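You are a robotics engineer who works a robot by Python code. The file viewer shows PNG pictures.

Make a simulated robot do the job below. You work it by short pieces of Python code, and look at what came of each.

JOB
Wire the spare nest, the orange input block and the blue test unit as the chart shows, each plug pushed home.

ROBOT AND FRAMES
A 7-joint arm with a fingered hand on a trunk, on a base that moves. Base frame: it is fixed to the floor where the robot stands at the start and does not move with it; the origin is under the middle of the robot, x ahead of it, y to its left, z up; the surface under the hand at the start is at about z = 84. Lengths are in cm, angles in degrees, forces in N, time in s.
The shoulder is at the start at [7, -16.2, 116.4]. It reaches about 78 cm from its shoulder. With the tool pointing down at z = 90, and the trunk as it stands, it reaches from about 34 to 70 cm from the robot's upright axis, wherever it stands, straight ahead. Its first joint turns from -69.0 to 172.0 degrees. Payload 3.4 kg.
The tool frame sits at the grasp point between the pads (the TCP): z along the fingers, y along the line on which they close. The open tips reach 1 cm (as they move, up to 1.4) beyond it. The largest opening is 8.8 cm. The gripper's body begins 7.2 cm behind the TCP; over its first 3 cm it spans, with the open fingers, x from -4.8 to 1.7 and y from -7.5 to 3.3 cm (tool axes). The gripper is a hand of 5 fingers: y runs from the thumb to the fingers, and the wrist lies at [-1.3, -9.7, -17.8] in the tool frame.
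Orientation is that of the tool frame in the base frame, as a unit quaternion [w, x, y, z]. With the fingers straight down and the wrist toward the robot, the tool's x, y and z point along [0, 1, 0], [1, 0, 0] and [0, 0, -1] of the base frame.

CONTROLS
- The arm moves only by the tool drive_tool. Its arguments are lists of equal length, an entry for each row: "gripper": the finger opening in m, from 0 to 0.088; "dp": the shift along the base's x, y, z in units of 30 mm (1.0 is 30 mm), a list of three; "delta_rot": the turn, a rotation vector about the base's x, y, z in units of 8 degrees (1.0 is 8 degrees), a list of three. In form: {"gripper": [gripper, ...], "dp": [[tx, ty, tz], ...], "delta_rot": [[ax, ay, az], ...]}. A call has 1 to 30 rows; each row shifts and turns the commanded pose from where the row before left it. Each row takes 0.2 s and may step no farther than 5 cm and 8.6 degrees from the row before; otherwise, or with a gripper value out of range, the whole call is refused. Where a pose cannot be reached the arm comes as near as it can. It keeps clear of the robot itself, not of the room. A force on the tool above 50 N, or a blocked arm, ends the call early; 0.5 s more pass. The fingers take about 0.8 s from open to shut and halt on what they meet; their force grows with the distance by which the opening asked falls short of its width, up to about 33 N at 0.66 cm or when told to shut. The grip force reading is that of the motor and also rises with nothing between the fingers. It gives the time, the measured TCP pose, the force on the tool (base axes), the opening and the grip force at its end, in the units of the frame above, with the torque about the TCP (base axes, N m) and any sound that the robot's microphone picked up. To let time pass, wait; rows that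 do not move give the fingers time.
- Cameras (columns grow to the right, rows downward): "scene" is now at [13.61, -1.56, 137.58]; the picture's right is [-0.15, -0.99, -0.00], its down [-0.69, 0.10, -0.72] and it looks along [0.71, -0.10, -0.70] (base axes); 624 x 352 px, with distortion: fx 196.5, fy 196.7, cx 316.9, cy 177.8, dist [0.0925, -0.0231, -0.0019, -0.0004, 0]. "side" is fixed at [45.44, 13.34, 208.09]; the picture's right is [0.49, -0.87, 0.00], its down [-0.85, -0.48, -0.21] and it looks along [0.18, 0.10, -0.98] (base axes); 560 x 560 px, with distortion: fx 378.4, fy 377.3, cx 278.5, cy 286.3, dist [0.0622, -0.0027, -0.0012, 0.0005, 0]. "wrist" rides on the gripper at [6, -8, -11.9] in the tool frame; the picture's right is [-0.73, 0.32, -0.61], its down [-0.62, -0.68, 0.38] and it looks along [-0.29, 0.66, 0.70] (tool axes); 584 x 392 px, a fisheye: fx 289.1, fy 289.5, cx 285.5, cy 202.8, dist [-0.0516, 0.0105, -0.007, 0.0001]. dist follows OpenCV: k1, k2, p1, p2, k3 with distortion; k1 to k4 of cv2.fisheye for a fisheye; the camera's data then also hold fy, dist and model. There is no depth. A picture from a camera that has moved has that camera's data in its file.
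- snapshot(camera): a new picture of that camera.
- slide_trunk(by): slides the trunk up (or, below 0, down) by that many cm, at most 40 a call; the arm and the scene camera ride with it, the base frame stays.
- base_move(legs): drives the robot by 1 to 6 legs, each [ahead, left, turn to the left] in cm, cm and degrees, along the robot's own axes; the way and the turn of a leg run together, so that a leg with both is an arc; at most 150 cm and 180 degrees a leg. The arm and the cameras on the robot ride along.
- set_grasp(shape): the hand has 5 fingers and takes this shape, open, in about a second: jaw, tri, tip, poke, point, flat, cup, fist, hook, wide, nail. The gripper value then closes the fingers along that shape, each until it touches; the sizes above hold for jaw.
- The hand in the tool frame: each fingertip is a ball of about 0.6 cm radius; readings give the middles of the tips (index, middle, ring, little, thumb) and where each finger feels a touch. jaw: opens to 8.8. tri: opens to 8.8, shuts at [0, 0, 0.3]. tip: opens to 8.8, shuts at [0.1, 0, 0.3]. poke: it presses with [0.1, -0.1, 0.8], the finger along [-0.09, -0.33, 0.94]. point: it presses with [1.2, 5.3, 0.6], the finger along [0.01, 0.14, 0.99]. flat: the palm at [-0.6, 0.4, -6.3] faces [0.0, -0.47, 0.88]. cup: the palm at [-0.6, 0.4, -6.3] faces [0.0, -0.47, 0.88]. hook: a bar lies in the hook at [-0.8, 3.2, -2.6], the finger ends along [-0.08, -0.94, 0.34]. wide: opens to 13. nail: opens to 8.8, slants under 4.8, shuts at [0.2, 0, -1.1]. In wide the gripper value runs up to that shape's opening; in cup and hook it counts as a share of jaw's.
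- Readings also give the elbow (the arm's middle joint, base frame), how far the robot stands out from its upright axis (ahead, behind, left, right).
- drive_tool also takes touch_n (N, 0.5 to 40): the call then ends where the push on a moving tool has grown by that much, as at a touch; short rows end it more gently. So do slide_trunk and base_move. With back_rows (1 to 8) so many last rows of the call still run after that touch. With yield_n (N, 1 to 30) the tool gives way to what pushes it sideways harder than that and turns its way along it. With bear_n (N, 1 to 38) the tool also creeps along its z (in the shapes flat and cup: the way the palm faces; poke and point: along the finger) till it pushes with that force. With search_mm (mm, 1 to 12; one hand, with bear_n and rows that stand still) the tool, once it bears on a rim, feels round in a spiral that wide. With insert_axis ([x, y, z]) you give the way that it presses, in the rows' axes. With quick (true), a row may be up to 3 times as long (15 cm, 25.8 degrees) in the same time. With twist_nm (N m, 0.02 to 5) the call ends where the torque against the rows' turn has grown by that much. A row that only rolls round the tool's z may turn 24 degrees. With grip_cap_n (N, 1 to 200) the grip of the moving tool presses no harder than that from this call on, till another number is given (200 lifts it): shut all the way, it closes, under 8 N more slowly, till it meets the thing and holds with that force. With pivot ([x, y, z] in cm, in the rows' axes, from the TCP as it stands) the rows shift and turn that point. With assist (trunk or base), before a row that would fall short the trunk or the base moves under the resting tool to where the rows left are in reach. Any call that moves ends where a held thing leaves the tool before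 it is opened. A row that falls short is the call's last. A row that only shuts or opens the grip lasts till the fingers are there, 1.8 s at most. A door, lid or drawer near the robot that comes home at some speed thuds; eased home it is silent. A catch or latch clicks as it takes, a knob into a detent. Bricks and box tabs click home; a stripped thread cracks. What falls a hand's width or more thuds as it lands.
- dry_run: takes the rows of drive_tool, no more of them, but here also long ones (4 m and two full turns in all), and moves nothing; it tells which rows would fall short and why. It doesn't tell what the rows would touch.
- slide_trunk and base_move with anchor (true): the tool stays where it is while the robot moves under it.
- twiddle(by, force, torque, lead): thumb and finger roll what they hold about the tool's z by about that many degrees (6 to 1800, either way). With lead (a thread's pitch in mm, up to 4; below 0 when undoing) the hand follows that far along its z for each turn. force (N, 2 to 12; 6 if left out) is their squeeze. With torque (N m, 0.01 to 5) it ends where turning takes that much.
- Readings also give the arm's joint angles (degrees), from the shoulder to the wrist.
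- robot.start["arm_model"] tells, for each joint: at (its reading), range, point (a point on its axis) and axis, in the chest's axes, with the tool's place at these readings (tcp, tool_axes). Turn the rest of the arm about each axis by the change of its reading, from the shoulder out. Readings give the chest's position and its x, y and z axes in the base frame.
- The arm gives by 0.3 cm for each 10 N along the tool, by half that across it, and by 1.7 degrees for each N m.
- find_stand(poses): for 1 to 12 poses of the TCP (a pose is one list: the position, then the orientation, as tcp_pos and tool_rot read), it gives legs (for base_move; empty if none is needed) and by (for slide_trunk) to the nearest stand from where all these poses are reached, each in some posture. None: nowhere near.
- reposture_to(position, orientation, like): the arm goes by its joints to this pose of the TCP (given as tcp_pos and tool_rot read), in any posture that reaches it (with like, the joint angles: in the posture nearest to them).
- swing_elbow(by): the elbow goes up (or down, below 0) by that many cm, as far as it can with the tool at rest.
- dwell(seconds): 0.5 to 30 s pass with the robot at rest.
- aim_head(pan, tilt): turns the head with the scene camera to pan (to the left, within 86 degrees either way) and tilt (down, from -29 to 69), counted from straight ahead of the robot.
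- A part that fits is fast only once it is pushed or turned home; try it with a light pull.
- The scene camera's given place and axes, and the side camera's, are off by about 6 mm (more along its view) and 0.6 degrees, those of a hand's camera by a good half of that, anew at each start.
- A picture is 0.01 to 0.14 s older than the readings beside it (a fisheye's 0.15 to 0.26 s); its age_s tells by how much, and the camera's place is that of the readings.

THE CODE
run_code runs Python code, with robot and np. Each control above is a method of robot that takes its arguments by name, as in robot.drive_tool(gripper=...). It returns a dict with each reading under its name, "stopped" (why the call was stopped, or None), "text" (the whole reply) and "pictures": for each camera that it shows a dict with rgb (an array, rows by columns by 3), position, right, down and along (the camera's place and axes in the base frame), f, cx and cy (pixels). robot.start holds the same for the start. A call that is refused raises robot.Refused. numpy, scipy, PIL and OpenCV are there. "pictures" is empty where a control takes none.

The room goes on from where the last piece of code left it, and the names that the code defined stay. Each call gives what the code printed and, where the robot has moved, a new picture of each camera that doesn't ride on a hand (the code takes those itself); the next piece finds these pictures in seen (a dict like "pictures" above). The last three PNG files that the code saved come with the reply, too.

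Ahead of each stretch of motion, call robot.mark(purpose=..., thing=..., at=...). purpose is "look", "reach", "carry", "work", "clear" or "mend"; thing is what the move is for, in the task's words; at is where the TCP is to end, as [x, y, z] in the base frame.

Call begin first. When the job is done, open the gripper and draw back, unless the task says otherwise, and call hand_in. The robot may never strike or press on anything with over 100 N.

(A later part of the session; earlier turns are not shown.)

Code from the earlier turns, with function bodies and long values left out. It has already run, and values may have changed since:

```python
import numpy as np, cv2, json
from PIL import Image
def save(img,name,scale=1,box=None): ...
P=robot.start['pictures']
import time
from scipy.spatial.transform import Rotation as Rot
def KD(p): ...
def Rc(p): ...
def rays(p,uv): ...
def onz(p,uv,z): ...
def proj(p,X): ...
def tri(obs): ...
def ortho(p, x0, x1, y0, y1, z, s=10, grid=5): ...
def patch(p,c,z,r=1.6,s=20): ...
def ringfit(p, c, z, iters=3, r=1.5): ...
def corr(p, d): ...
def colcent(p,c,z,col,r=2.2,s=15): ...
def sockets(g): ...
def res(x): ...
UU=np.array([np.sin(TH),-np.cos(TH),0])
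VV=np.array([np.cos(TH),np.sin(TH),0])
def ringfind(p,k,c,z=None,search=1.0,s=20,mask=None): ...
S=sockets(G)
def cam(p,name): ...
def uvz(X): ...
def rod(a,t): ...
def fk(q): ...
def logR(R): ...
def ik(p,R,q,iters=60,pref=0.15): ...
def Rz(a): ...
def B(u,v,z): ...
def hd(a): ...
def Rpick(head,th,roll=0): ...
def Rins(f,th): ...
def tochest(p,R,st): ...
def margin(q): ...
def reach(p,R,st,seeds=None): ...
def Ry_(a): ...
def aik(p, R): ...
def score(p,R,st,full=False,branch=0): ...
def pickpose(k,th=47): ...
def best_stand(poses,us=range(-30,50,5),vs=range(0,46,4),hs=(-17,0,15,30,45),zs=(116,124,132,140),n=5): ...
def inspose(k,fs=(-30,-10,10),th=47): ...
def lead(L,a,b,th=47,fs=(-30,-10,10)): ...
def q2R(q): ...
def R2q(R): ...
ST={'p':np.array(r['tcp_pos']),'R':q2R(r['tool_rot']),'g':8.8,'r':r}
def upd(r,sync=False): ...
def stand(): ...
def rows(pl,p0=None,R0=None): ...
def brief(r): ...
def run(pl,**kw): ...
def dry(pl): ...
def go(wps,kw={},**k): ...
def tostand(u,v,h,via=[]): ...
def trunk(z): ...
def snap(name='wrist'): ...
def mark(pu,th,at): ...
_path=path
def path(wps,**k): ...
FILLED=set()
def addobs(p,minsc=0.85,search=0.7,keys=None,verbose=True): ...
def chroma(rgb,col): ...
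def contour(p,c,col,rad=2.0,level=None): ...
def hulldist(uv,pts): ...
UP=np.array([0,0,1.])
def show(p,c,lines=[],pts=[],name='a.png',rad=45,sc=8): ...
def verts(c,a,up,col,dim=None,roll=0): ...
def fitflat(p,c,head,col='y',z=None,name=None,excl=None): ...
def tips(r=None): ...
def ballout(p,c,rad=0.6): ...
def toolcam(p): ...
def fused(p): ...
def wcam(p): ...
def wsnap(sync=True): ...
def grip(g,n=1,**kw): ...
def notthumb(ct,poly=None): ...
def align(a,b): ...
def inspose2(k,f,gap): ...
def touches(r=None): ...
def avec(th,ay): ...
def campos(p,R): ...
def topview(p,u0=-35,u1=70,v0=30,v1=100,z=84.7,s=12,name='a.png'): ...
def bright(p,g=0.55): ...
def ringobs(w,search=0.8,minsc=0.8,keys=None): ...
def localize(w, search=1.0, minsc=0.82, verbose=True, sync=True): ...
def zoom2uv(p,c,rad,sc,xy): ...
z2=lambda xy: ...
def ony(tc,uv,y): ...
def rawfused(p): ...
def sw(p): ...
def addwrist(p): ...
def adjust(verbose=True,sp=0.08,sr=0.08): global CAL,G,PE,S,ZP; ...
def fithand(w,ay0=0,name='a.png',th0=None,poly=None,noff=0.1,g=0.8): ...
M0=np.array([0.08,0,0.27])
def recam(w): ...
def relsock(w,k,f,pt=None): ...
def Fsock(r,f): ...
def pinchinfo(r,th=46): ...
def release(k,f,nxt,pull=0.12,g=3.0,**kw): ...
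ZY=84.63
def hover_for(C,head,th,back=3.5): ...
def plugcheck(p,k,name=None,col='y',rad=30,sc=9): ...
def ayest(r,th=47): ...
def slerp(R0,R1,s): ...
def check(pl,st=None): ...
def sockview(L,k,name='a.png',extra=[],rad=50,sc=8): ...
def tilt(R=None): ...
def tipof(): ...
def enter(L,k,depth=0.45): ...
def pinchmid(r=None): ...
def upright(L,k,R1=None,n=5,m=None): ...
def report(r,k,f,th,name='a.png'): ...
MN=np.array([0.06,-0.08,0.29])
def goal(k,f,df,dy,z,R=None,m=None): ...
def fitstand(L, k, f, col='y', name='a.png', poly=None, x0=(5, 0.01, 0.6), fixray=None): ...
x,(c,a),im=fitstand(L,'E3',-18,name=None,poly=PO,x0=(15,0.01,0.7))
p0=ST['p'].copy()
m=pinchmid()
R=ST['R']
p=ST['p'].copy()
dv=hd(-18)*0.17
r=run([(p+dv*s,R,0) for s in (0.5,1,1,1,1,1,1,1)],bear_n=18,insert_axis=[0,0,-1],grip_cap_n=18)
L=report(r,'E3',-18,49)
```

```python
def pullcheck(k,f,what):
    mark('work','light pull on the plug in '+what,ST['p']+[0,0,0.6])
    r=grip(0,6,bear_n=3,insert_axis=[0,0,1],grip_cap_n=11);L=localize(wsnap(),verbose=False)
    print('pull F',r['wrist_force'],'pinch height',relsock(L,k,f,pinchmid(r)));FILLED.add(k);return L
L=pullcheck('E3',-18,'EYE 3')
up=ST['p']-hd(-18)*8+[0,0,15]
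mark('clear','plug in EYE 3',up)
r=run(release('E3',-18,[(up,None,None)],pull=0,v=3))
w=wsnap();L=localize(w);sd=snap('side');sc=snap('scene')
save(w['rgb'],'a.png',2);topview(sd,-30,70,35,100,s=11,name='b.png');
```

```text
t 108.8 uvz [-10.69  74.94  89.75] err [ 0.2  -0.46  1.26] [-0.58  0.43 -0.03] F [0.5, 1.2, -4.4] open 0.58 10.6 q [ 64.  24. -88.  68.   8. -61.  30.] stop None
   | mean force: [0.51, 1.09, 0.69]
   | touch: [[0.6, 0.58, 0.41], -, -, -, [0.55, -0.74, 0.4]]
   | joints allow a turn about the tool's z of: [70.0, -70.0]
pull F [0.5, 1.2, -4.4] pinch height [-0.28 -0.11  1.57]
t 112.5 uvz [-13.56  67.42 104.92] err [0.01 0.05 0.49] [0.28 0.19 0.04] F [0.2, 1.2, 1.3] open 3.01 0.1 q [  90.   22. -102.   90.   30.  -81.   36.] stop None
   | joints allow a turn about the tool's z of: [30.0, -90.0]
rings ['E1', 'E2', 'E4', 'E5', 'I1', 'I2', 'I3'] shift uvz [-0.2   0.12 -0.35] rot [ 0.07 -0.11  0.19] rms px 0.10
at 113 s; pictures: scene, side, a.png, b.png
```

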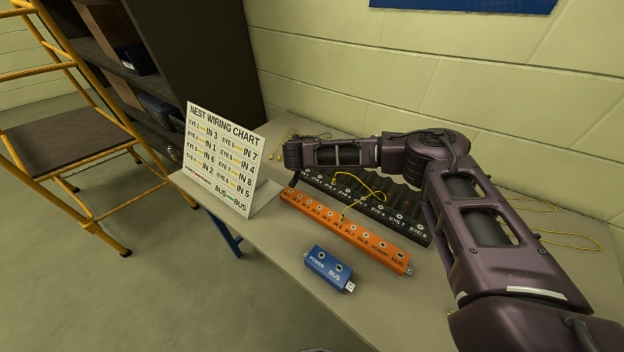

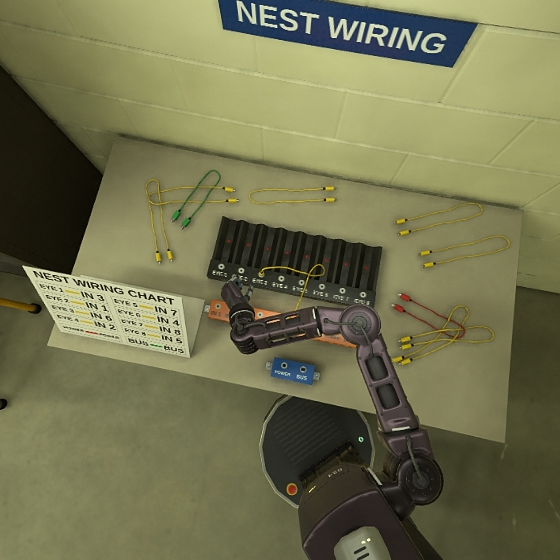

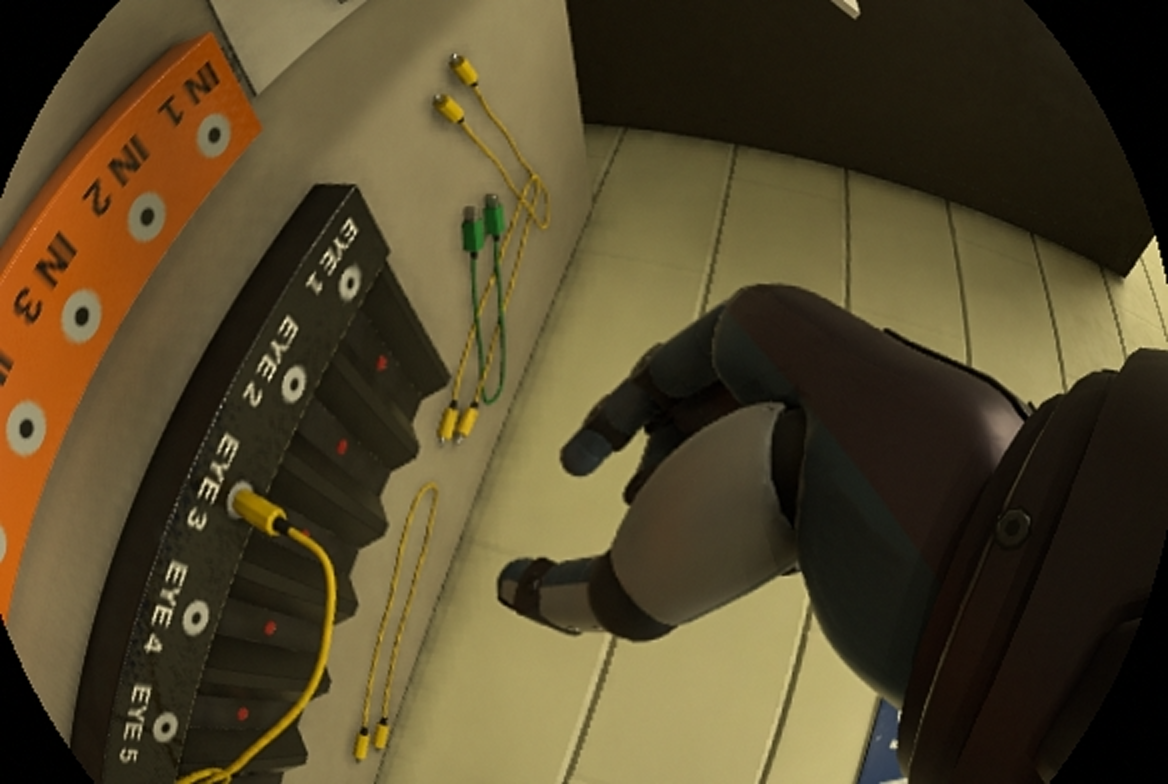

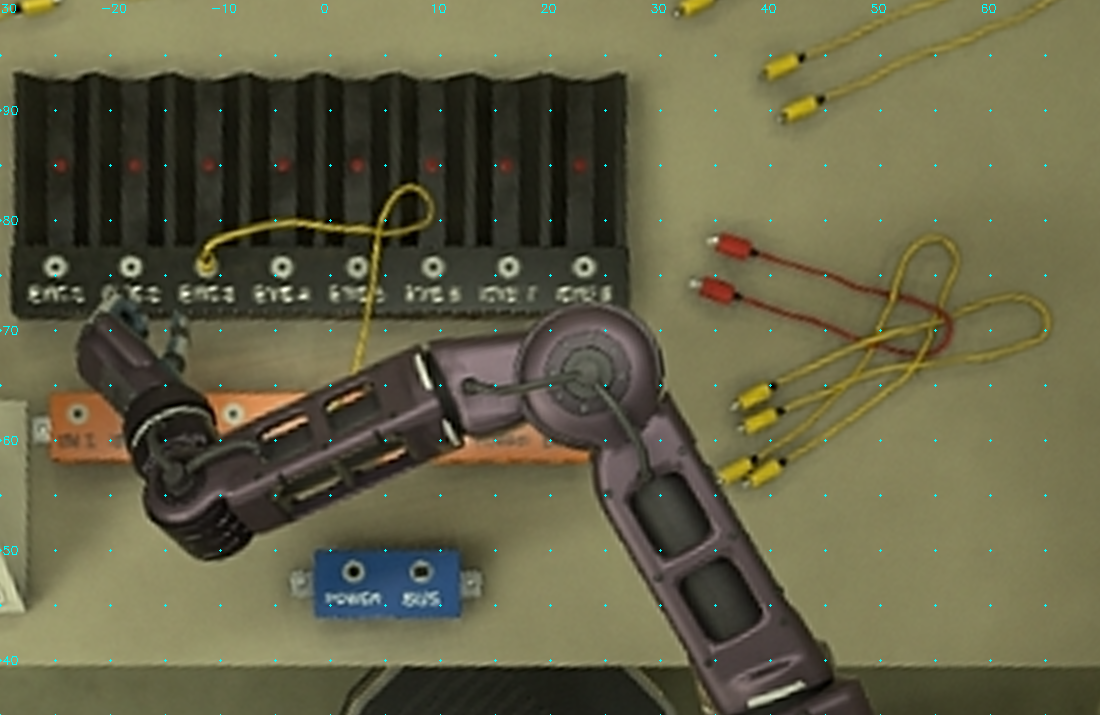

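```python
TB_=np.c_[UU,VV,UP]      # table axes in base (u right, v away, z up)
def hat(v): return np.array([[0,-v[2],v[1]],[v[2],0,-v[0]],[-v[1],v[0],0]])
BOXES=[((-25.2,58.2,80),(23.2,64.3,86.97)),((-1,44.2,80),(11.2,50.1,87.38)),((-28,70.8,80),(26.2,77.2,87.16)),((-28,77,80),(26.2,93,86.3)),((-80,116,0),(200,140,200)),((-72.5,39.7,70),(70.8,116,84.0)),((-72,45,80),(-28,63,86)),((-72,56,80),(-28,61,110))]
def sdf(X,posts):
    best=np.full(len(X),1e3);N=np.zeros((len(X),3))
    for lo,hi in BOXES:
        lo,hi=np.array(lo,float),np.array(hi,float);c=(lo+hi)/2;q=np.abs(X-c)-(hi-lo)/2;o=np.maximum(q,0);n=np.linalg.norm(o,axis=1)
        d=n+np.minimum(q.max(1),0);g=np.where((n>1e-9)[:,None],o/(n[:,None]+1e-12),np.eye(3)[q.argmax(1)])*np.sign(X-c)
        yield d,g
    for p in posts:
        v=X-np.c_[np.full(len(X),p[0]),np.full(len(X),p[1]),np.clip(X[:,2],84,p[2]+3)];n=np.linalg.norm(v,axis=1)+1e-9
        yield n-0.9,v/n[:,None]
class Cord:
    def __init__(s,c1,h1,c2,leg=24.1,EI=2200,mp=40,mu=0.5,tw=0.7,posts=()):
        # c1,c2: plug centres (u,v); h1: table heading of the pins; the first plug is the one that is held
        s.EI,s.mu,s.tw,s.posts=EI,mu,tw,list(posts);n=9;a=np.array([-np.sin(np.radians(h1)),np.cos(np.radians(h1)),0])
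        R0=np.c_[-a,np.cross(UP,-a),UP];side=np.sign((np.r_[c2,0]-np.r_[c1,0])@R0[:,1])
        s.L=np.r_[2.35,[leg/n]*n,[1.68]*4,[leg/n]*n,2.35,1.8];turn=np.zeros(len(s.L));turn[n+1:n+6]=np.array([.5,1,1,1,.5])*np.pi/4*side
        s.rest=Rot.from_rotvec(np.outer(turn,UP)).as_matrix();s.th=np.zeros((len(s.L),3));s.k=EI/np.r_[1,(s.L[1:]+s.L[:-1])/2];s.k[1]*=1.7;s.k[-2]*=1.7;s.k[-1]=1e6
        s.m=s.L.copy();s.m[-2]=mp*0.75;s.m[-1]=mp*0.25;s.rad=np.full(len(s.L),0.2);s.rad[-2:]=0.63
        s.p,s.R=np.r_[c1,84.63],R0;s.clamp=None;s.X=s.fk()[0];s.Nf=np.zeros(len(s.L));s.hist=[];s.step(s.p,s.R)
    def fk(s):
        E=Rot.from_rotvec(s.th).as_matrix();R=s.R;x=s.p;X=[];Rs=[];O=[]
        for i in range(len(s.L)):
            R=R@s.rest[i]@E[i];O.append(x);x=x+R[:,0]*s.L[i];X.append(x);Rs.append(R)
        return np.array(X),np.array(Rs),np.array(O)
    def step(s,p,R,its=14):
        s.p,s.R=p,R;X0=s.X.copy();n=len(s.L);KC=400.;Kd=(s.k[:,None]*np.array([s.tw,1,1])).ravel();Kd[:3]=1e8;tri_=np.tril(np.ones((n,n)))
        for it in range(its):
            X,Rs,O=s.fk();A=np.transpose(Rs,(0,2,1))
            J=np.cross(A[None],(X[:,None]-O[None])[:,:,None,:])*tri_[:,:,None,None];J=J.transpose(0,3,1,2).reshape(n,3,3*n)
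            F=np.zeros((n,3));F[:,2]=-s.m;Hx=np.zeros((n,3,3));Nf=np.zeros(n);Nn=np.tile(UP,(n,1))
            for d,g in sdf(X,s.posts):
                pen=s.rad-d;act=pen>-0.15;act[0]=False
                if not act.any(): continue
                e=np.where(pen>0.15,pen,(pen+0.15)**2/0.6)*act;F+=KC*e[:,None]*g;Hx+=(KC*np.clip((pen+0.15)/0.3,0.05,1)*act)[:,None,None]*g[:,:,None]*g[:,None,:]
                b=KC*e>Nf;Nn[b]=g[b];Nf=np.maximum(Nf,KC*e)
            if it>2: s.Nf=0.6*s.Nf+0.4*np.minimum(Nf,150)
            Pt=np.eye(3)-Nn[:,:,None]*Nn[:,None,:];sl=np.einsum('nij,nj->ni',Pt,X-X0);c=s.mu*s.Nf/np.maximum(np.linalg.norm(sl,axis=1),0.02)
            F-=c[:,None]*sl;Hx+=c[:,None,None]*Pt;F-=0.15*s.L[:,None]*(X-X0)/2;Hx+=(0.15*s.L/2+0.3)[:,None,None]*np.eye(3)
            g=np.einsum('nij,ni->j',J,F)-Kd*s.th.ravel();Hm=np.einsum('nia,nij,njb->ab',J,Hx,J,optimize=True)+np.diag(Kd+50)
            if s.clamp is not None:
                Jr=A.transpose(2,0,1).reshape(3,3*n);er=logR(s.clamp[1]@Rs[-1].T);ep=s.clamp[0]-X[-2]
                g+=2e4*Jr.T@er+2e3*J[-2].T@ep;Hm+=2e4*Jr.T@Jr+2e3*J[-2].T@J[-2]
            d=np.linalg.solve(Hm,g);mv=np.abs(J@d).max()
            d*=min(1,1.0/(mv+1e-9));s.th=(Rot.from_rotvec(s.th)*Rot.from_rotvec(d.reshape(n,3))).as_rotvec()
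            if mv<0.01 and it>3: break
        s.X,s.Rs,_=s.fk();s.hist.append(np.r_[[s.p],s.X])
    def plug2(s):
        a=s.Rs[-1][:,0];return s.X[-2],np.degrees(np.arctan2(-a[0],a[1])),np.degrees(np.arcsin(a[2]))
    def follow(s,pl,t0,R0,sub=2):
        # the held plug rides rigidly with the tool poses pl (base frame), from tool pose t0,R0
        lp=R0.T@(TB_@s.p-t0);lR=R0.T@TB_@s.R;pp,RR=t0,R0
        for p,R,_ in pl:
            for u in np.arange(1,sub+1)/sub:
                Ri=slerp(RR,R,u);s.step(TB_.T@(pp+(p-pp)*u+Ri@lp),TB_.T@Ri@lR)
            pp,RR=p,R
        for i in range(4): s.step(s.p,s.R)
        return s
    def flip(s):
        # the seated first plug becomes the clamped end, the free plug the held one
        import copy;o=copy.deepcopy(s);Fl=np.diag([-1,-1,1.]);Rs=[R@Fl for R in s.Rs[:-1][::-1]];Rs.append(Rs[-1])
        o.p,o.R=s.X[-2].copy(),Rs[0];n=len(s.L)
        o.rest=np.array([np.eye(3)]+[Fl@s.rest[n-1-i].T@Fl for i in range(1,n-1)]+[np.eye(3)])
        o.th=np.array([np.zeros(3)]+[logR(o.rest[i].T@Rs[i-1].T@Rs[i]) for i in range(1,n)]);o.clamp=(s.p.copy(),Rs[-1]);o.m[-2:]=0.1;o.rad[-2:]=-5
        o.X,o.Rs,_=o.fk();o.Nf=np.zeros(n);o.hist=[];return o
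def drawcords(im,cs,u0,v1,s,trail=True):
    f=lambda X:np.round(np.c_[(X[:,0]-u0)*s,(v1-X[:,1])*s]).astype(np.int32)
    for c,col in cs:
        if trail:
            for X in c.hist[::8]: cv2.polylines(im,[f(X)],False,tuple(int(t*0.6) for t in col),1,cv2.LINE_AA)
        cv2.polylines(im,[f(c.hist[-1])],False,col,2,cv2.LINE_AA)
    return im
def simA(**kw):
    c=Cord((28.2,48.2),92,(27.9,44),**kw);R0=Rpick(92,55);t0=B(28.2,48.2,84.63)-R0@M0;R=Rins(28,55);p=S['I6']+[0,0,3.8]-R@M0
    pl=_path([(t0+[0,0,2.4],None,None),(t0+[0,0,7.4]+hd(90)*2,None,None),(p+[0,0,4]+hd(-90)*3,R,None),(p,R,None),(p-[0,0,2.4],R,None)],v=3,w=7,blend=3,p0=t0,R0=R0,g0=0)
    return c.follow(pl,t0,R0)
t=time.time();cs=[]
for kw,col in [(dict(),(255,0,255)),(dict(mp=15),(0,255,255)),(dict(EI=6000),(255,255,255)),(dict(EI=800),(0,0,255))]:
    c=simA(**kw);cs.append((c,col));print(kw,c.plug2(),'apex',c.X[12],'top',c.X[:,2].max().round(1),time.time()-t)
Image.fromarray(drawcords(topview(cam(P['side'],'side'),-30,70,30,100,s=9,name=None),cs,-30,100,9,False)).save('a.png')
```

```text
{} (array([25.46, 43.76, 84.55]), np.float64(-175.1776078492606), np.float64(2.9468458262735258)) apex [22.1  71.32 87.59] top 95.3 1.078122854232788
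{'mp': 15} (array([22.56, 41.24, 84.6 ]), np.float64(175.88975260994752), np.float64(3.3273463731063284)) apex [23.55 68.84 88.16] top 95.3 1.987166166305542
{'EI': 6000} (array([20.86, 48.22, 85.42]), np.float64(-162.3362079773231), np.float64(-29.45773682308816)) apex [ 19.97  69.75 102.38] top 105.0 3.057913303375244
{'EI': 800} (array([27.88, 43.39, 84.56]), np.float64(-175.7585229653939), np.float64(3.1849630019165653)) apex [23.19 70.61 86.56] top 94.5 4.197327375411987
at 113 s; pictures: a.png
```

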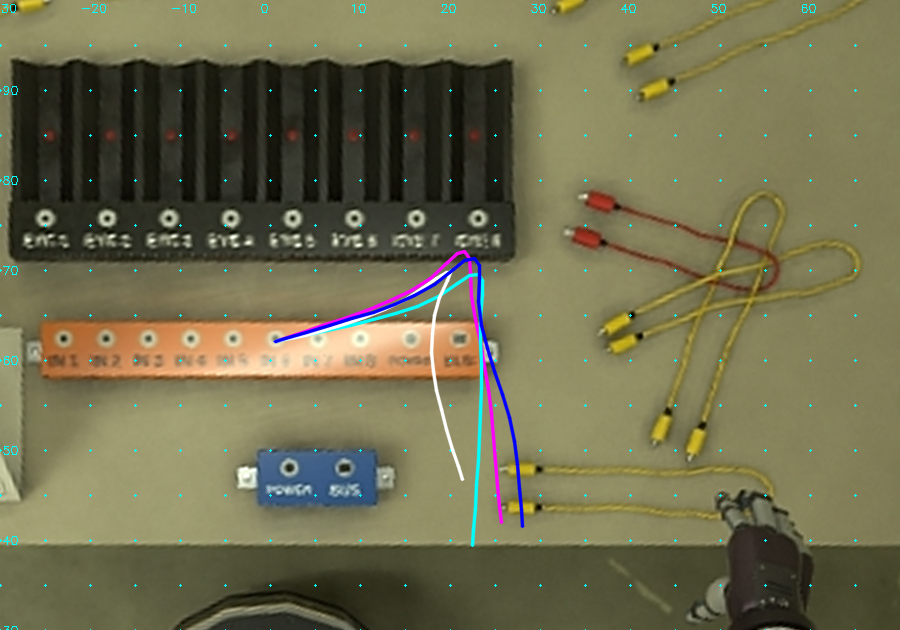

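```python
CP=dict(EI=2000,mp=11,mu=0.5)
c=simA(**CP);print(c.plug2());c2=c.flip();c2.posts=[]
pp,hh,_=c.plug2();R0=Rpick(hh,47);t0=B(*pp)-R0@M0;R=Rins(-18,49);p=S['E3']+[0,0,3.8]-R@M0
pl=_path([(t0+[0,0,3.4],None,None),(B(22,42,96),slerp(R0,R,0.1),None),(B(10,62,103),slerp(R0,R,0.55),None),(p+[0,0,5]+UU*2,slerp(R0,R,0.97),None),(p,R,None),(p-[0,0,2.4],R,None)],v=3.2,w=7.5,blend=4,p0=t0,R0=R0,g0=0)
c2.follow(pl,t0,R0);print(c2.X.round(1)[::3])
Image.fromarray(drawcords(topview(sd,-30,70,30,100,s=9,z=88,name=None),[(c,(0,255,255)),(c2,(255,0,255))],-30,100,9,False)).save('a.png')
```

```text
(array([22.12, 40.74, 84.62]), np.float64(174.74601976536454), np.float64(3.4911799305678133))
[[-11.   75.3  90.9]
 [-12.3  72.1  97.9]
 [-15.4  65.6 101.4]
 [-19.9  59.1 102.7]
 [-20.6  57.2  99.2]
 [-14.2  59.7  98.7]
 [ -6.4  61.4  97.9]
 [ -0.1  62.1  93.3]
 [  0.6  62.1  86.6]]
at 113 s; pictures: a.png
```

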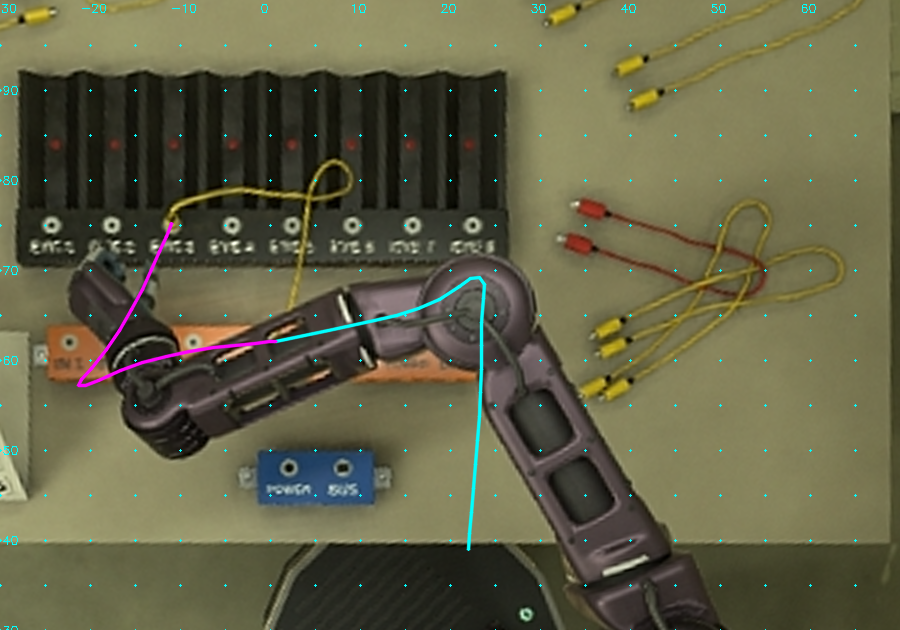

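```python
def simA2(c):
    c2=c.flip();pp,hh,_=c.plug2();R0=Rpick(hh,47);t0=B(*pp)-R0@M0;R=Rins(-18,49);p=S['E3']+[0,0,3.8]-R@M0
    pl=_path([(t0+[0,0,3.4],None,None),(B(22,42,96),slerp(R0,R,0.1),None),(B(10,62,103),slerp(R0,R,0.55),None),(p+[0,0,5]+UU*2,slerp(R0,R,0.97),None),(p,R,None),(p-[0,0,2.4],R,None)],v=3.2,w=7.5,blend=4,p0=t0,R0=R0,g0=0)
    return c2.follow(pl,t0,R0)
best=[]
for EI in (400,700,1100):
    for mp in (2,6,12):
        for tw in (0.7,):
            c=simA(EI=EI,mp=mp,mu=0.5,tw=tw);c2=simA2(c);print(EI,mp,tw,c.plug2()[0],round(c.plug2()[1]),'apex',c.X[12],'| loop apex',c2.X[11:14].mean(0),'top',c2.X[:,2].max().round(1));best.append((c,c2))
```

```text
400 2 0.7 [35.93 35.14 81.21] -150 apex [25.44 60.09 84.55] | loop apex [11.7  68.8  84.38] top 94.6
400 6 0.7 [32.79 36.31 82.36] -159 apex [25.32 62.83 84.31] | loop apex [11.68 70.04 85.46] top 96.6
400 12 0.7 [26.7  40.81 84.63] 154 apex [24.7  67.4  84.25] | loop apex [11.86 69.89 85.33] top 96.2
700 2 0.7 [33.06 35.14 82.36] -152 apex [23.87 60.85 84.58] | loop apex [10.69 78.46 87.75] top 96.1
700 6 0.7 [30.39 36.25 83.02] -157 apex [24.   62.98 84.46] | loop apex [10.78 78.3  88.11] top 96.3
700 12 0.7 [27.08 38.6  83.87] -169 apex [23.72 66.37 84.41] | loop apex [10.83 78.82 88.57] top 96.4
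1100 2 0.7 [28.   36.44 83.86] -165 apex [23.77 63.96 84.62] | loop apex [10.32 80.5  88.72] top 95.8
1100 6 0.7 [27.84 36.65 83.39] -165 apex [23.78 64.14 84.63] | loop apex [ 9.91 80.61 88.7 ] top 95.8
1100 12 0.7 [24.95 38.6  83.95] -175 apex [23.61 66.61 84.63] | loop apex [10.23 80.41 88.75] top 95.8
at 113 s; pictures: none, as the robot has not moved
```

```python
CP=dict(EI=1300,mp=12,mu=0.5)
LOOSE={'B1':(37,57.5,122),'B2':(39.5,57.3,122),'C1':(38.5,64.3,121),'C2':(39.1,62,116),'R1':(36.4,77.6,73),'R2':(34.9,73.6,73),'D1':(40.8,94.1,116),'D2':(42.5,90.2,114),'F1':(31.3,103.7,117),'F2':(33.1,99.9,118),'H1':(5.4,110.9,-75),'H2':(6.4,106.8,-75),'J1':(-28.9,103.6,-90),'J2':(-26.8,99.7,-78),'K1':(-46.6,74.8,-153),'K2':(-43,76.3,-149),'G1':(-44.4,90.5,164),'G2':(-40.5,88.6,158)}
def carrywps(t0,R0,p,R,h=12,via=None):
    # up, across at height h over the table, down on the socket
    d=p-t0;d[2]=0;z=84.9+h
    w=[(np.r_[(t0+d*0.08)[:2],max(t0[2]+1,84.9+h*0.75)],slerp(R0,R,0.12),None)]
    if via is None: via=[uvz(t0+d*0.5)[:2]]
    for i,v in enumerate(via): w.append((B(v[0],v[1],v[2] if len(v)>2 else z),slerp(R0,R,0.12+0.8*(i+1)/(len(via)+1)),None))
    w+=[(np.r_[(p-d*0.05)[:2],max(p[2]+4,(z+p[2])/2)],slerp(R0,R,0.95),None),(p,R,None)]
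    return w
def sim1(a,b,k,f,h=12,via=None,th=46,loose=None):
    loose=loose or LOOSE;c=Cord(loose[a][:2],loose[a][2],loose[b][:2],leg=17.3 if a[0] in 'RG' else 24.1,posts=[uvz(S[q]) for q in FILLED],**CP)
    return simmove(c,loose[a],k,f,h,via,th)
def simmove(c,pose,k,f,h,via,th):
    R0=Rpick(pose[2],th);t0=TB_@c.p-R0@M0;R=Rins(f,th);p=S[k]+[0,0,3.8]-R@M0
    pl=_path([(t0+[0,0,2.4],None,None)]+carrywps(t0+[0,0,2.4],R0,p,R,h,via)+[(p-[0,0,2.4],R,None)],v=3.2,w=7.5,blend=4,p0=t0,R0=R0,g0=0)
    return c.follow(pl,t0,R0)
def sim2(c,k,f,h=14,via=None,th=46):
    pp,hh,_=c.plug2();return simmove(c.flip(),(pp[0],pp[1],hh),k,f,h,via,th)
def swept(c,own,loose=None):
    X=np.concatenate([np.concatenate([h[1:],(h[1:]+h[:-1])/2]) for h in c.hist[3:]]);X=X[X[:,2]<85.5];loose=loose or LOOSE
    return [k for k,v in loose.items() if k[0]!=own and len(X) and np.hypot(X[:,0]-v[0],X[:,1]-v[1]).min()<1.3]
def near(c,r=2.5):
    X=c.hist[-1];X=np.concatenate([X[2:-3],(X[2:-4]+X[3:-3])/2]);out=[]
    for k in S:
        q=uvz(S[k]);d=np.hypot(X[:,0]-q[0],X[:,1]-q[1]);i=d.argmin()
        if k not in FILLED and d[i]<r and np.hypot(*(c.hist[-1][0]-q)[:2])>1 and np.hypot(*(c.hist[-1][-1]-q)[:2])>1: out.append('%s(%.1f,z%.0f)'%(k,d[i],X[i,2]-q[2]))
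    return out
def say(lab,c,own):
    pp,hh,pt=c.plug2();print(lab,'plug2',pp.round(1),round(hh),'pitch',round(pt),'apex',c.X[11:14].mean(0).round(),'swept',swept(c,own),near(c))
for a,b in (('R1','R2'),('R2','R1')):
    for k in ('IP','TP'):
        for h in (10,25):
            say((a,k,h),sim1(a,b,k,10,h),'R')
for a,b in (('C1','C2'),('C2','C1')):
    for k in ('E7','I8','E8'):
        for h in (12,28):
            say((a,k,h),sim1(a,b,k,10,h),'C')
```

```text
('R1', 'IP', 10) plug2 [26.9 70.9 84.6] -8 pitch 1 apex [25. 50. 87.] swept [] []
('R1', 'IP', 25) plug2 [29.4 71.4 84.6] -16 pitch 2 apex [26. 51. 87.] swept [] []
('R1', 'TP', 10) plug2 [21.8 68.3 85.3] -21 pitch -19 apex [19. 48. 90.] swept [] ['IB(1.2,z0)', 'TB(0.8,z8)']
('R1', 'TP', 25) plug2 [20.9 66.7 85.6] -16 pitch -22 apex [18. 47. 90.] swept [] ['IB(1.1,z0)', 'TB(0.5,z8)']
('R2', 'IP', 10) plug2 [29.3 83.9 84.6] 0 pitch 2 apex [30. 63. 84.] swept [] ['IB(1.3,z7)']
('R2', 'IP', 25) plug2 [31.9 79.3 84.6] -6 pitch 2 apex [30. 58. 85.] swept [] ['IB(0.3,z7)']
('R2', 'TP', 10) plug2 [26.9 72.2 85. ] -41 pitch -11 apex [16. 55. 86.] swept ['C1', 'C2'] ['IB(1.3,z0)']
('R2', 'TP', 25) plug2 [26.9 71.2 85.1] -45 pitch -13 apex [15. 54. 85.] swept [] ['IB(1.5,z0)']
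('C1', 'E7', 12) plug2 [39.7 57.2 84.6] -164 pitch 3 apex [34. 84. 85.] swept ['B2', 'R1', 'R2'] ['E8(2.3,z8)']
('C1', 'E7', 28) plug2 [39.2 56.8 84.6] -153 pitch 3 apex [30. 83. 84.] swept ['B2'] ['E8(0.9,z8)']
('C1', 'I8', 12) plug2 [39.7 53.5 84.6] -147 pitch 3 apex [26. 78. 86.] swept ['B1', 'B2', 'R1', 'R2'] ['E8(0.3,z3)']
('C1', 'I8', 28) plug2 [38.9 54.9 84.6] -128 pitch 3 apex [22. 76. 88.] swept ['B1', 'B2'] ['E8(0.7,z4)', 'IP(2.3,z9)']
('C1', 'E8', 12) plug2 [39.7 57.8 84.6] -178 pitch 3 apex [40. 86. 85.] swept ['B2'] []
('C1', 'E8', 28) plug2 [39.3 57.2 84.6] -166 pitch 3 apex [35. 85. 84.] swept ['B2', 'R2'] []
('C2', 'E7', 12) plug2 [28.2 61.1 84.6] -174 pitch 3 apex [28. 88. 84.] swept ['R1', 'R2'] []
('C2', 'E7', 28) plug2 [32.2 64.2 84.6] -162 pitch 3 apex [28. 91. 84.] swept [] []
('C2', 'I8', 12) plug2 [25.  62.7 84.6] 160 pitch 1 apex [16. 85. 89.] swept ['R2'] ['E7(2.0,z6)']
('C2', 'I8', 28) plug2 [26.9 62.1 84.8] -130 pitch -5 apex [ 8. 81. 87.] swept [] ['E6(1.7,z0)']
('C2', 'E8', 12) plug2 [30.1 62.  84.6] 177 pitch 3 apex [34. 89. 84.] swept ['R1', 'R2'] []
('C2', 'E8', 28) plug2 [32.9 64.7 84.6] -159 pitch 3 apex [27. 92. 84.] swept [] []
at 113 s; pictures: none, as the robot has not moved
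```

```python
import os,multiprocessing as mp_
print(os.cpu_count(),len(os.sched_getaffinity(0)))
HS=np.array([(0.05,2.15,0.3,.7),(0.2,2.9,-1.3,.8),(0.5,3.3,-3.2,.9),(0.9,2.3,-6,1.1),(0,-2.15,0.25,.7),(0.2,-2.9,-1.6,.8),(0.3,-3.2,-4,1.1),(0.2,-3.2,-7,1.7),
(-0.9,0.5,-2.9,.8),(-0.8,2.2,-3.2,.8),(-2.2,0.3,-3.5,.8),(-2.3,2,-3.6,.8),(-3.3,0.2,-4.3,.7),(-3.7,1.6,-4.3,.7),(-1.3,-1,-8.5,3.3),(-1.3,-5.5,-12.3,4),(-1.3,-9.7,-17.8,4.5),(6.35,-8.8,-12.7,2.1),(3.8,-7.5,-13,1.0)])
HN='itip idip ipip imcp ttip tip tmcp thenar mdip mpip rdip rpip ldip lpip palm flange wrist cam bracket'.split()
def handclear(p,R,posts=None,table=False,loose={},own=None,closed=False,skip=()):
    Hs=HS.copy()
    if closed: Hs[[0,4],1]*=0.5;Hs[[1,5],1]*=0.7
    X=(p+Hs[:,:3]@R.T)@TB_;best=(99,'')
    posts=[uvz(S[q]) for q in FILLED if q not in skip] if posts is None else posts
    for j,(d,g) in enumerate(sdf(X,posts)):
        if j==5 and not table: continue
        d=d-Hs[:,3]+(0.25 if j>=len(BOXES) else 0);i=d.argmin();best=min(best,(round(float(d[i]),1),HN[i]+'/%d'%j))
    for k,v in loose.items():
        if k==own: continue
        a=np.array([-np.sin(np.radians(v[2])),np.cos(np.radians(v[2])),0]);q=X-np.array([v[0],v[1],84.63]);q-=np.clip(q@a,-1.6,1.6)[:,None]*a
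        d=np.linalg.norm(q,axis=1)-0.63-Hs[:,3];i=d.argmin();best=min(best,(round(float(d[i]),1),HN[i]+'/'+k))
    return best
def pickcost(c,k,own,loose):
    pp,hh,pt=c.plug2();hh=(hh+60)%360-60;R=Rpick(hh,46);p=B(pp[0],pp[1],84.7)-R@M0
    cl=handclear(p,R,posts=[uvz(S[q]) for q in list(FILLED)+[k]],loose={a:b for a,b in loose.items() if a[0]!=own})[0]
    return max(0,3-cl)*2+max(0,hh-150)/10+max(0,50-hh)/10+abs(pt)/3+abs(pp[2]-84.6)*3+max(0,47-pp[1])
def trial(args):
    a,b,k,f,h,off=args;s0=np.array(LOOSE[a][:2]);s1=uvz(S[k])[:2];d=s1-s0;n=np.array([d[1],-d[0]])/np.linalg.norm(d)
    via=[(s0+s1)/2+n*off];c=sim1(a,b,k,f,h,via);sw=swept(c,a[0]);pp,hh,pt=c.plug2()
    cost=pickcost(c,k,a[0],LOOSE)+1.0*len(sw)+h/15+abs(off)/15
    return round(float(cost),1),args,pp[:2].round().tolist(),round(hh),c.X[11:14].mean(0).round().tolist(),sw
def pmap(fn,args):
    n=len(os.sched_getaffinity(0))
    if n<2: return [fn(a) for a in args]
    import pickle;kids=[]
    for i in range(min(n,8)):
        pid=os.fork()
        if pid==0:
            try: pickle.dump([fn(a) for a in args[i::min(n,8)]],open('/tmp/pm%d.pk'%i,'wb'))
            finally: os._exit(0)
        kids.append(pid)
    for pid in kids: os.waitpid(pid,0)
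    return [x for i in range(min(n,8)) for x in pickle.load(open('/tmp/pm%d.pk'%i,'rb'))]
t=time.time()
out=[trial((a,b,k,0,h,off)) for a,b in (('R1','R2'),('R2','R1')) for k in ('IP','TP') for h in (10,22) for off in (-14,14)]
for o in sorted(out)[:8]: print(o)
print(time.time()-t)
```

```text
2 2
(10.9, ('R2', 'R1', 'IP', 0, 22, -14), [33.0, 77.0], -10, [30.0, 56.0, 85.0], [])
(11.5, ('R2', 'R1', 'IP', 0, 10, -14), [34.0, 79.0], -12, [30.0, 58.0, 84.0], [])
(16.2, ('R1', 'R2', 'IP', 0, 10, -14), [31.0, 73.0], -19, [27.0, 53.0, 86.0], ['C1'])
(16.4, ('R1', 'R2', 'IP', 0, 22, -14), [30.0, 71.0], -19, [25.0, 51.0, 87.0], [])
(16.4, ('R2', 'R1', 'IP', 0, 22, 14), [28.0, 83.0], 5, [31.0, 62.0, 85.0], [])
(17.5, ('R2', 'R1', 'IP', 0, 10, 14), [27.0, 92.0], -4, [28.0, 71.0, 85.0], [])
(22.9, ('R1', 'R2', 'IP', 0, 10, 14), [25.0, 65.0], -133, [10.0, 78.0, 91.0], [])
(24.7, ('R1', 'R2', 'TP', 0, 22, 14), [24.0, 68.0], -73, [3.0, 65.0, 88.0], [])
15.132336378097534
at 113 s; pictures: none, as the robot has not moved
```

```python
def pickcost(c,k,own,loose):
    pp,hh,pt=c.plug2();out=[]
    for th in (46,-46):
        hh=(hh+110)%360-110;R=Rpick(hh,th);p=B(pp[0],pp[1],84.7)-R@M0;hand=hh-np.sign(th)*47;hand=(hand+180)%360-180
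        cl=handclear(p,R,posts=[uvz(S[q]) for q in list(FILLED)+[k]],loose={a:b for a,b in loose.items() if a[0]!=own})[0]
        far=max(0,pp[1]-75)
        out.append(max(0,2.5-cl)*2+max(0,hand-110+far*1.2)/10+max(0,-10-hand)/10+(2.5 if th<0 else 0))
    return min(out)+abs(pt)/3+abs(pp[2]-84.6)*3+max(0,47-pp[1])
def search(leads,ks,fs=(0,),hs=(14,28),offs=(-14,0,14),n=8):
    t=time.time();args=[(l+a,l+b,k,f,h,o) for l in leads for a,b in ('12','21') for k in ks for f in fs for h in hs for o in offs]
    out=sorted(pmap(trial,args))
    for o in out[:n]: print(o)
    print(len(args),round(time.time()-t),'s');return out
o1=search('C',['E8','E7']);o2=search('D',['E8','E6'])
```

```text
(6.7, ('C2', 'C1', 'E8', 0, 14, 0), [29.0, 62.0], 175, [34.0, 89.0, 84.0], ['R1', 'R2'])
(7.8, ('C2', 'C1', 'E8', 0, 28, 0), [33.0, 65.0], -160, [27.0, 92.0, 84.0], [])
(8.8, ('C2', 'C1', 'E7', 0, 28, 0), [32.0, 64.0], -161, [27.0, 91.0, 86.0], [])
(10.6, ('C2', 'C1', 'E7', 0, 28, -14), [25.0, 64.0], 165, [28.0, 92.0, 85.0], [])
(10.7, ('C2', 'C1', 'E7', 0, 14, -14), [18.0, 66.0], 115, [34.0, 87.0, 85.0], [])
(11.1, ('C2', 'C1', 'E7', 0, 28, 14), [35.0, 66.0], -153, [24.0, 91.0, 87.0], ['R2'])
(11.2, ('C1', 'C2', 'E8', 0, 14, 14), [40.0, 60.0], -176, [39.0, 88.0, 85.0], ['B2'])
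(11.4, ('C2', 'C1', 'E8', 0, 28, 14), [35.0, 66.0], -155, [27.0, 92.0, 84.0], ['R2'])
24 12 s
(6.4, ('D2', 'D1', 'E8', 0, 28, -14), [36.0, 95.0], 13, [40.0, 68.0, 84.0], [])
(7.3, ('D2', 'D1', 'E8', 0, 14, -14), [35.0, 98.0], 25, [42.0, 71.0, 84.0], ['F2'])
(7.5, ('D2', 'D1', 'E8', 0, 14, 0), [29.0, 101.0], 35, [43.0, 77.0, 84.0], [])
(7.7, ('D2', 'D1', 'E6', 0, 14, 14), [10.0, 97.0], 84, [31.0, 83.0, 84.0], ['F2'])
(8.5, ('D1', 'D2', 'E8', 0, 28, -14), [34.0, 88.0], 4, [35.0, 60.0, 85.0], ['R1', 'R2'])
(8.6, ('D2', 'D1', 'E8', 0, 28, 0), [31.0, 97.0], 26, [42.0, 71.0, 84.0], [])
(10.3, ('D2', 'D1', 'E6', 0, 28, -14), [34.0, 97.0], -18, [27.0, 70.0, 84.0], [])
(10.3, ('D2', 'D1', 'E8', 0, 14, 14), [16.0, 96.0], 75, [41.0, 85.0, 84.0], ['F2'])
24 13 s
at 113 s; pictures: none, as the robot has not moved
```

```python
s0=cam(P['side'],'side')
for z in (22,28): print(z,'base rim',onz(s0,[[160+620/4,380+360/4],[160+152/4,380+380/4],[160+390/4,380+125/4]],z)[:,:2].tolist(),'column front',onz(s0,[[160+250/4,380+362/4],[160+470/4,380+492/4]],z)[:,:2].tolist())
sc0=cam(P['scene'],'scene');print('leg',uvz(onz(sc0,[[374,262],[380,266]],0)))
def standok(u,v,h,z):
    if min(np.hypot(u-66,v-44.5),np.hypot(u+67,v-44.5))<32: return False
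    Rb=Rz(h+90);pts=np.array([[-6,-11,0],[-6,11,0],[-22,-11,0],[-22,11,0]])@Rb.T+[u,v,0]     # column
    if pts[:,1].max()>36.5: return False
    ch=np.array([[14,-12,0],[14,12,0],[0,14,0],[-15,14,0]])@Rb.T+[u,v,0]                     # chest against the chart
    if z-28<112 and ((ch[:,0]<-24)&(ch[:,1]>41+max(0,z-28-84.5)*0.58)).any(): return False
    return True
def best_stand(poses,us=range(-30,60,4),vs=range(0,46,3),hs=(-17,0,15,30,45,60,75),zs=(124,),n=5,near=None):
    out=[]
    for u in us:
        for v in vs:
            for h in hs:
                for z in zs:
                    st=(u,v,h,z);m=99
                    if not standok(*st): continue
                    for ps in poses:
                        ps=ps if isinstance(ps,list) else [ps]
                        m=min(m,max(score(p,R,st) for p,R in ps))
                        if m<0: m-=30;break
                    if near is not None: m=min(m,16)-np.hypot(u-near[0],v-near[1])/8-abs(h-near[2])/12-abs(z-near[3])/6
                    out.append((round(float(m),1),st))
    out.sort(reverse=True);return out[:n]
def pk(u,v,h,th=46): R=Rpick(h,th);return B(u,v,84.7)-R@M0,R
print(stand())
print('C2 pick+E8',best_stand([pk(*LOOSE['C2']),inspose('E8',(-10,10,25))]),score(*pk(*LOOSE['C2']),stand()),[score(p,R,stand()) for p,R in inspose('E8',(-10,10,25))])
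print('175',best_stand([pk(29,62,175),inspose('I5',(-10,10,25))]))
print('200',best_stand([pk(33,65,200),inspose('I5',(-10,10,25))],zs=(124,132)))
```

```text
22 base rim [[13.397262916850977, -22.73602940680922], [-13.455918537910541, 22.341677971492324], [22.685048755905683, 12.208070917024726]] column front [[-6.714809677558719, 13.642199249452611], [-6.286574237499011, -14.295964556270107]]
28 base rim [[14.434879968037375, -21.56992315859024], [-11.55126470665185, 22.052313093350843], [23.42278134306828, 12.24590041791149]] column front [[-5.027813084800528, 13.633723547596324], [-4.613404530679361, -13.40237151710759]]
leg [[65.37 46.36  0.  ]
 [67.34 42.56  0.  ]]
(np.float64(24.61703890404548), np.float64(15.845627018099078), np.float64(44.65), 123.65)
C2 pick+E8 [(25.0, (50, 0, 75, 124)), (25.0, (46, 0, 75, 124)), (25.0, (42, 0, 60, 124)), (25.0, (38, 0, 60, 124)), (25.0, (38, 0, 45, 124))] 19.4834151511835 [np.float64(24.4), np.float64(24.6), np.float64(24.8)]
175 [(23.8, (38, 27, 45, 124)), (23.6, (42, 21, 60, 124)), (23.6, (42, 21, 45, 124)), (23.6, (38, 24, 60, 124)), (23.6, (38, 24, 45, 124))]
200 [(16.7, (34, 30, 45, 124)), (16.0, (34, 30, 45, 132)), (15.7, (34, 30, 30, 124)), (15.6, (38, 27, 60, 124)), (14.3, (38, 27, 45, 124))]
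at 113 s; pictures: none, as the robot has not moved
```

```python
import inspect
def standok(u,v,h,z):
    if min(np.hypot(u-66.3,v-44.5),np.hypot(u+67.5,v-44.5))<32: return False
    Rb=Rz(h+90);pts=np.array([[-6,-14,0],[-6,14,0],[-24,-14,0],[-24,14,0]])@Rb.T+[u,v,0]
    if pts[:,1].max()>36.5: return False
    ch=np.array([[14,-12,0],[14,12,0],[0,14,0],[-15,14,0]])@Rb.T+[u,v,0]
    if z-28<112 and ((ch[:,0]<-24)&(ch[:,1]>41+max(0,z-28-84.5)*0.58)).any(): return False
    return True
def check(pl,st=None,loose={},own=None,closed=False,skip=()):
    st=st or stand();cl=[handclear(p,R,loose=loose,own=own,closed=closed,skip=skip) for p,R,_ in pl];i=min(range(len(cl)),key=lambda i:cl[i])
    print('n',len(pl),'min score',round(min(score(p,R,st) for p,R,_ in pl),1),'clear',cl[i],'at row',i);dry(pl)
def approach(key,th=46,g=3.0,hz=12,back=3.5,via=[]):
    u,v,h=LOOSE[key];C=B(u,v,ZY);hv,R=hover_for(C,h,th,back);R0=ST['R'];p0=ST['p']
    w=[(B(*q),slerp(R0,R,(i+1)/(len(via)+1.3)),g) for i,q in enumerate(via)]
    return w+[(np.r_[(hv+(p0-hv)*0.1)[:2],84+hz],slerp(R0,R,0.92),g),(hv,R,g)]
pl=path(approach('C2',45,2.2,via=[(15,62,104)]),v=4.2,w=8,blend=4);check(pl,loose=LOOSE)
mark('reach','first plug of the yellow lead for EYE 8 - IN 5',B(39.1,62,85))
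r=run(pl)
w=wsnap();L=localize(w)
for k in ('C1','C2','B1','B2'):
    C,h,e=fitflat(L,B(*LOOSE[k][:2],ZY),LOOSE[k][2]);print(k,uvz(C),round(h,1),round(e,2))
save(w['rgb'],'a.png',2)
```

```text
n 19 min score 2.2 clear (1.3, 'itip/C1') at row 18
dry: would fall short: row 8, 9 (row 8: joint 4 at its end (1 is at the shoulder); short by 1.1 cm and 2.0 degrees; another posture of the arm reaches the last pose; with assist the robot looks for a place from which the rows are in reach)
fingertips at the last pose, as now bent (base frame): [[73.5, -20.3, 87.4], [74.3, -24.6, 89.8], [75.0, -25.8, 89.3], [75.7, -26.7, 89.0], [70.3, -23.2, 87.4]]
t 114.8 uvz [ 11.86  62.53 104.22] err [-9.02 28.52 16.98] [-24.   -53.73  21.59] F [-0.5, 0.0, -0.6] open 2.1 0.0 q [ 107.   76. -119.  144.   34.  -69.   68.] stop None
   | out of reach, approached as far as the arm can: row 8 (row 8: joint 4 at its end (1 is at the shoulder); short by 1.1 cm and 2.0 degrees)
   | joints allow a turn about the tool's z of: [0.0, -170.0]
rings ['E4', 'E5', 'E6', 'E7', 'I2', 'I3', 'I4', 'I5', 'I7', 'I8', 'IP'] shift uvz [-0.14  0.01  0.07] rot [ 0.08 -0.04  0.06] rms px 0.09
Traceback (most recent call last):
  File "code82", line 22, in <module>
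    C,h,e=fitflat(L,B(*LOOSE[k][:2],ZY),LOOSE[k][2]);print(k,uvz(C),round(h,1),round(e,2))
          ~~~~~~~^^^^^^^^^^^^^^^^^^^^^^^^^^^^^^^^^^^
  File "code19", line 12, in fitflat
    z=c[2] if z is None else z;ct=contour(p,np.array(c),col)
                                  ~~~~~~~^^^^^^^^^^^^^^^^^^^
  File "code18", line 21, in contour
    m=cv2.resize(chroma(sub,col),None,fx=6,fy=6,interpolation=cv2.INTER_CUBIC)
cv2.error: OpenCV(4.12.0) /io/opencv/modules/imgproc/src/resize.cpp:4208: error: (-215:Assertion failed) !ssize.empty() in function 'resize'
at 115 s; pictures: scene, side
```

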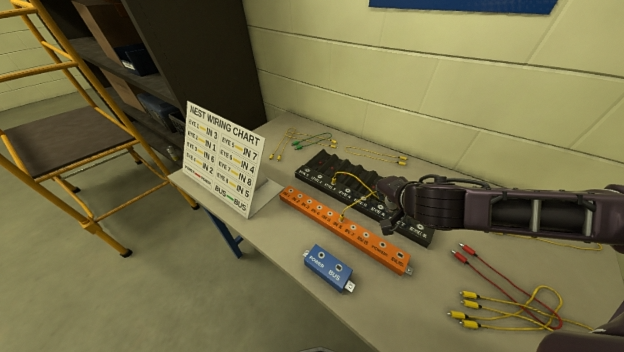

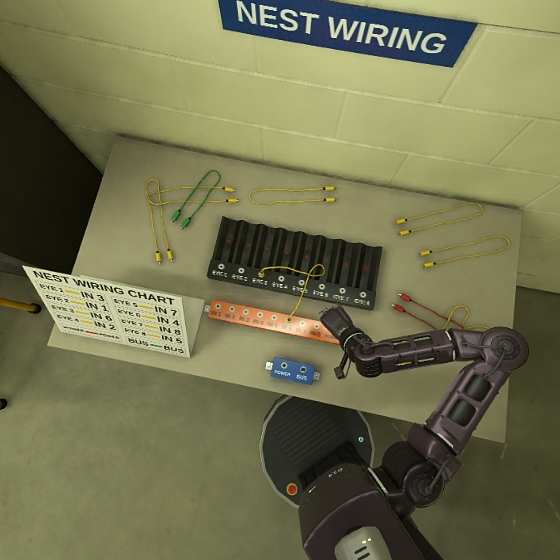

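```python
def dry(pl):
    st=max(1,int(np.ceil(len(pl)/30)));ch=pl[::-1][::st][::-1]
    t=robot.dry_run(**rows(ch))['text'].split('\n')[0];ok=t.startswith('every row is in reach')
    if not ok or len(t)>25: print('dry:',t[:400])
    return ok
def check(pl,st=None,loose={},own=None,closed=False,skip=(),minclear=-0.3):
    st=st or stand();cl=[handclear(p,R,loose=loose,own=own,closed=closed,skip=skip) for p,R,_ in pl];i=min(range(len(cl)),key=lambda i:cl[i])
    print('n',len(pl),'min score',round(min(score(p,R,st) for p,R,_ in pl),1),'clear',cl[i],'at row',i)
    assert dry(pl) and cl[i][0]>minclear,'path not clear'
_run=run
def run(pl,**kw):
    r=_run(pl,**kw)
    if 'out of reach' in r['text']: upd(r,True)
    return r
wsnap()
pl=path(approach('C2',45,2.2,via=[(26,70,101)]),v=4.2,w=8,blend=4);check(pl,loose=LOOSE)
r=run(pl)
w=wsnap();L=localize(w)
def fitloose(L,keys,name=None):
    for k in keys:
        col={'R':'r','G':'g'}.get(k[0],'y')
        try: C,h,e=fitflat(L,B(*LOOSE[k][:2],ZC[col]),LOOSE[k][2],col);print(k,uvz(C),round(h,1),round(e,2))
        except Exception as ex: print(k,'no fit')
ZC={'y':84.63,'r':84.8,'g':84.6}
fitloose(L,('C1','C2','B1','B2'))
save(w['rgb'],'a.png',2)
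```

```text
n 13 min score 4.3 clear (1.3, 'itip/C1') at row 12
t 118.6 uvz [41.66 62.76 87.46] err [-0.02  0.11  0.22] [ 0.22 -0.13  0.06] F [0.4, 0.4, 0.3] open 2.1 0.1 q [ 124.  138. -136.   86.  127.  -55.  -35.] stop None
   | joints allow a turn about the tool's z of: [150.0, -30.0]
rings ['E7', 'E8', 'I8', 'IP', 'IB', 'TB'] shift uvz [0.06 0.06 0.01] rot [ 0.02 -0.03 -0.01] rms px 0.04
C1 [38.66 63.99 84.63] 116.5 0.29
C2 [39.21 61.78 84.63] 115.0 0.27
B1 [37.02 57.25 84.63] 120.1 0.23
B2 [39.58 56.98 84.63] 120.8 0.34
at 119 s; pictures: scene, side, a.png
```

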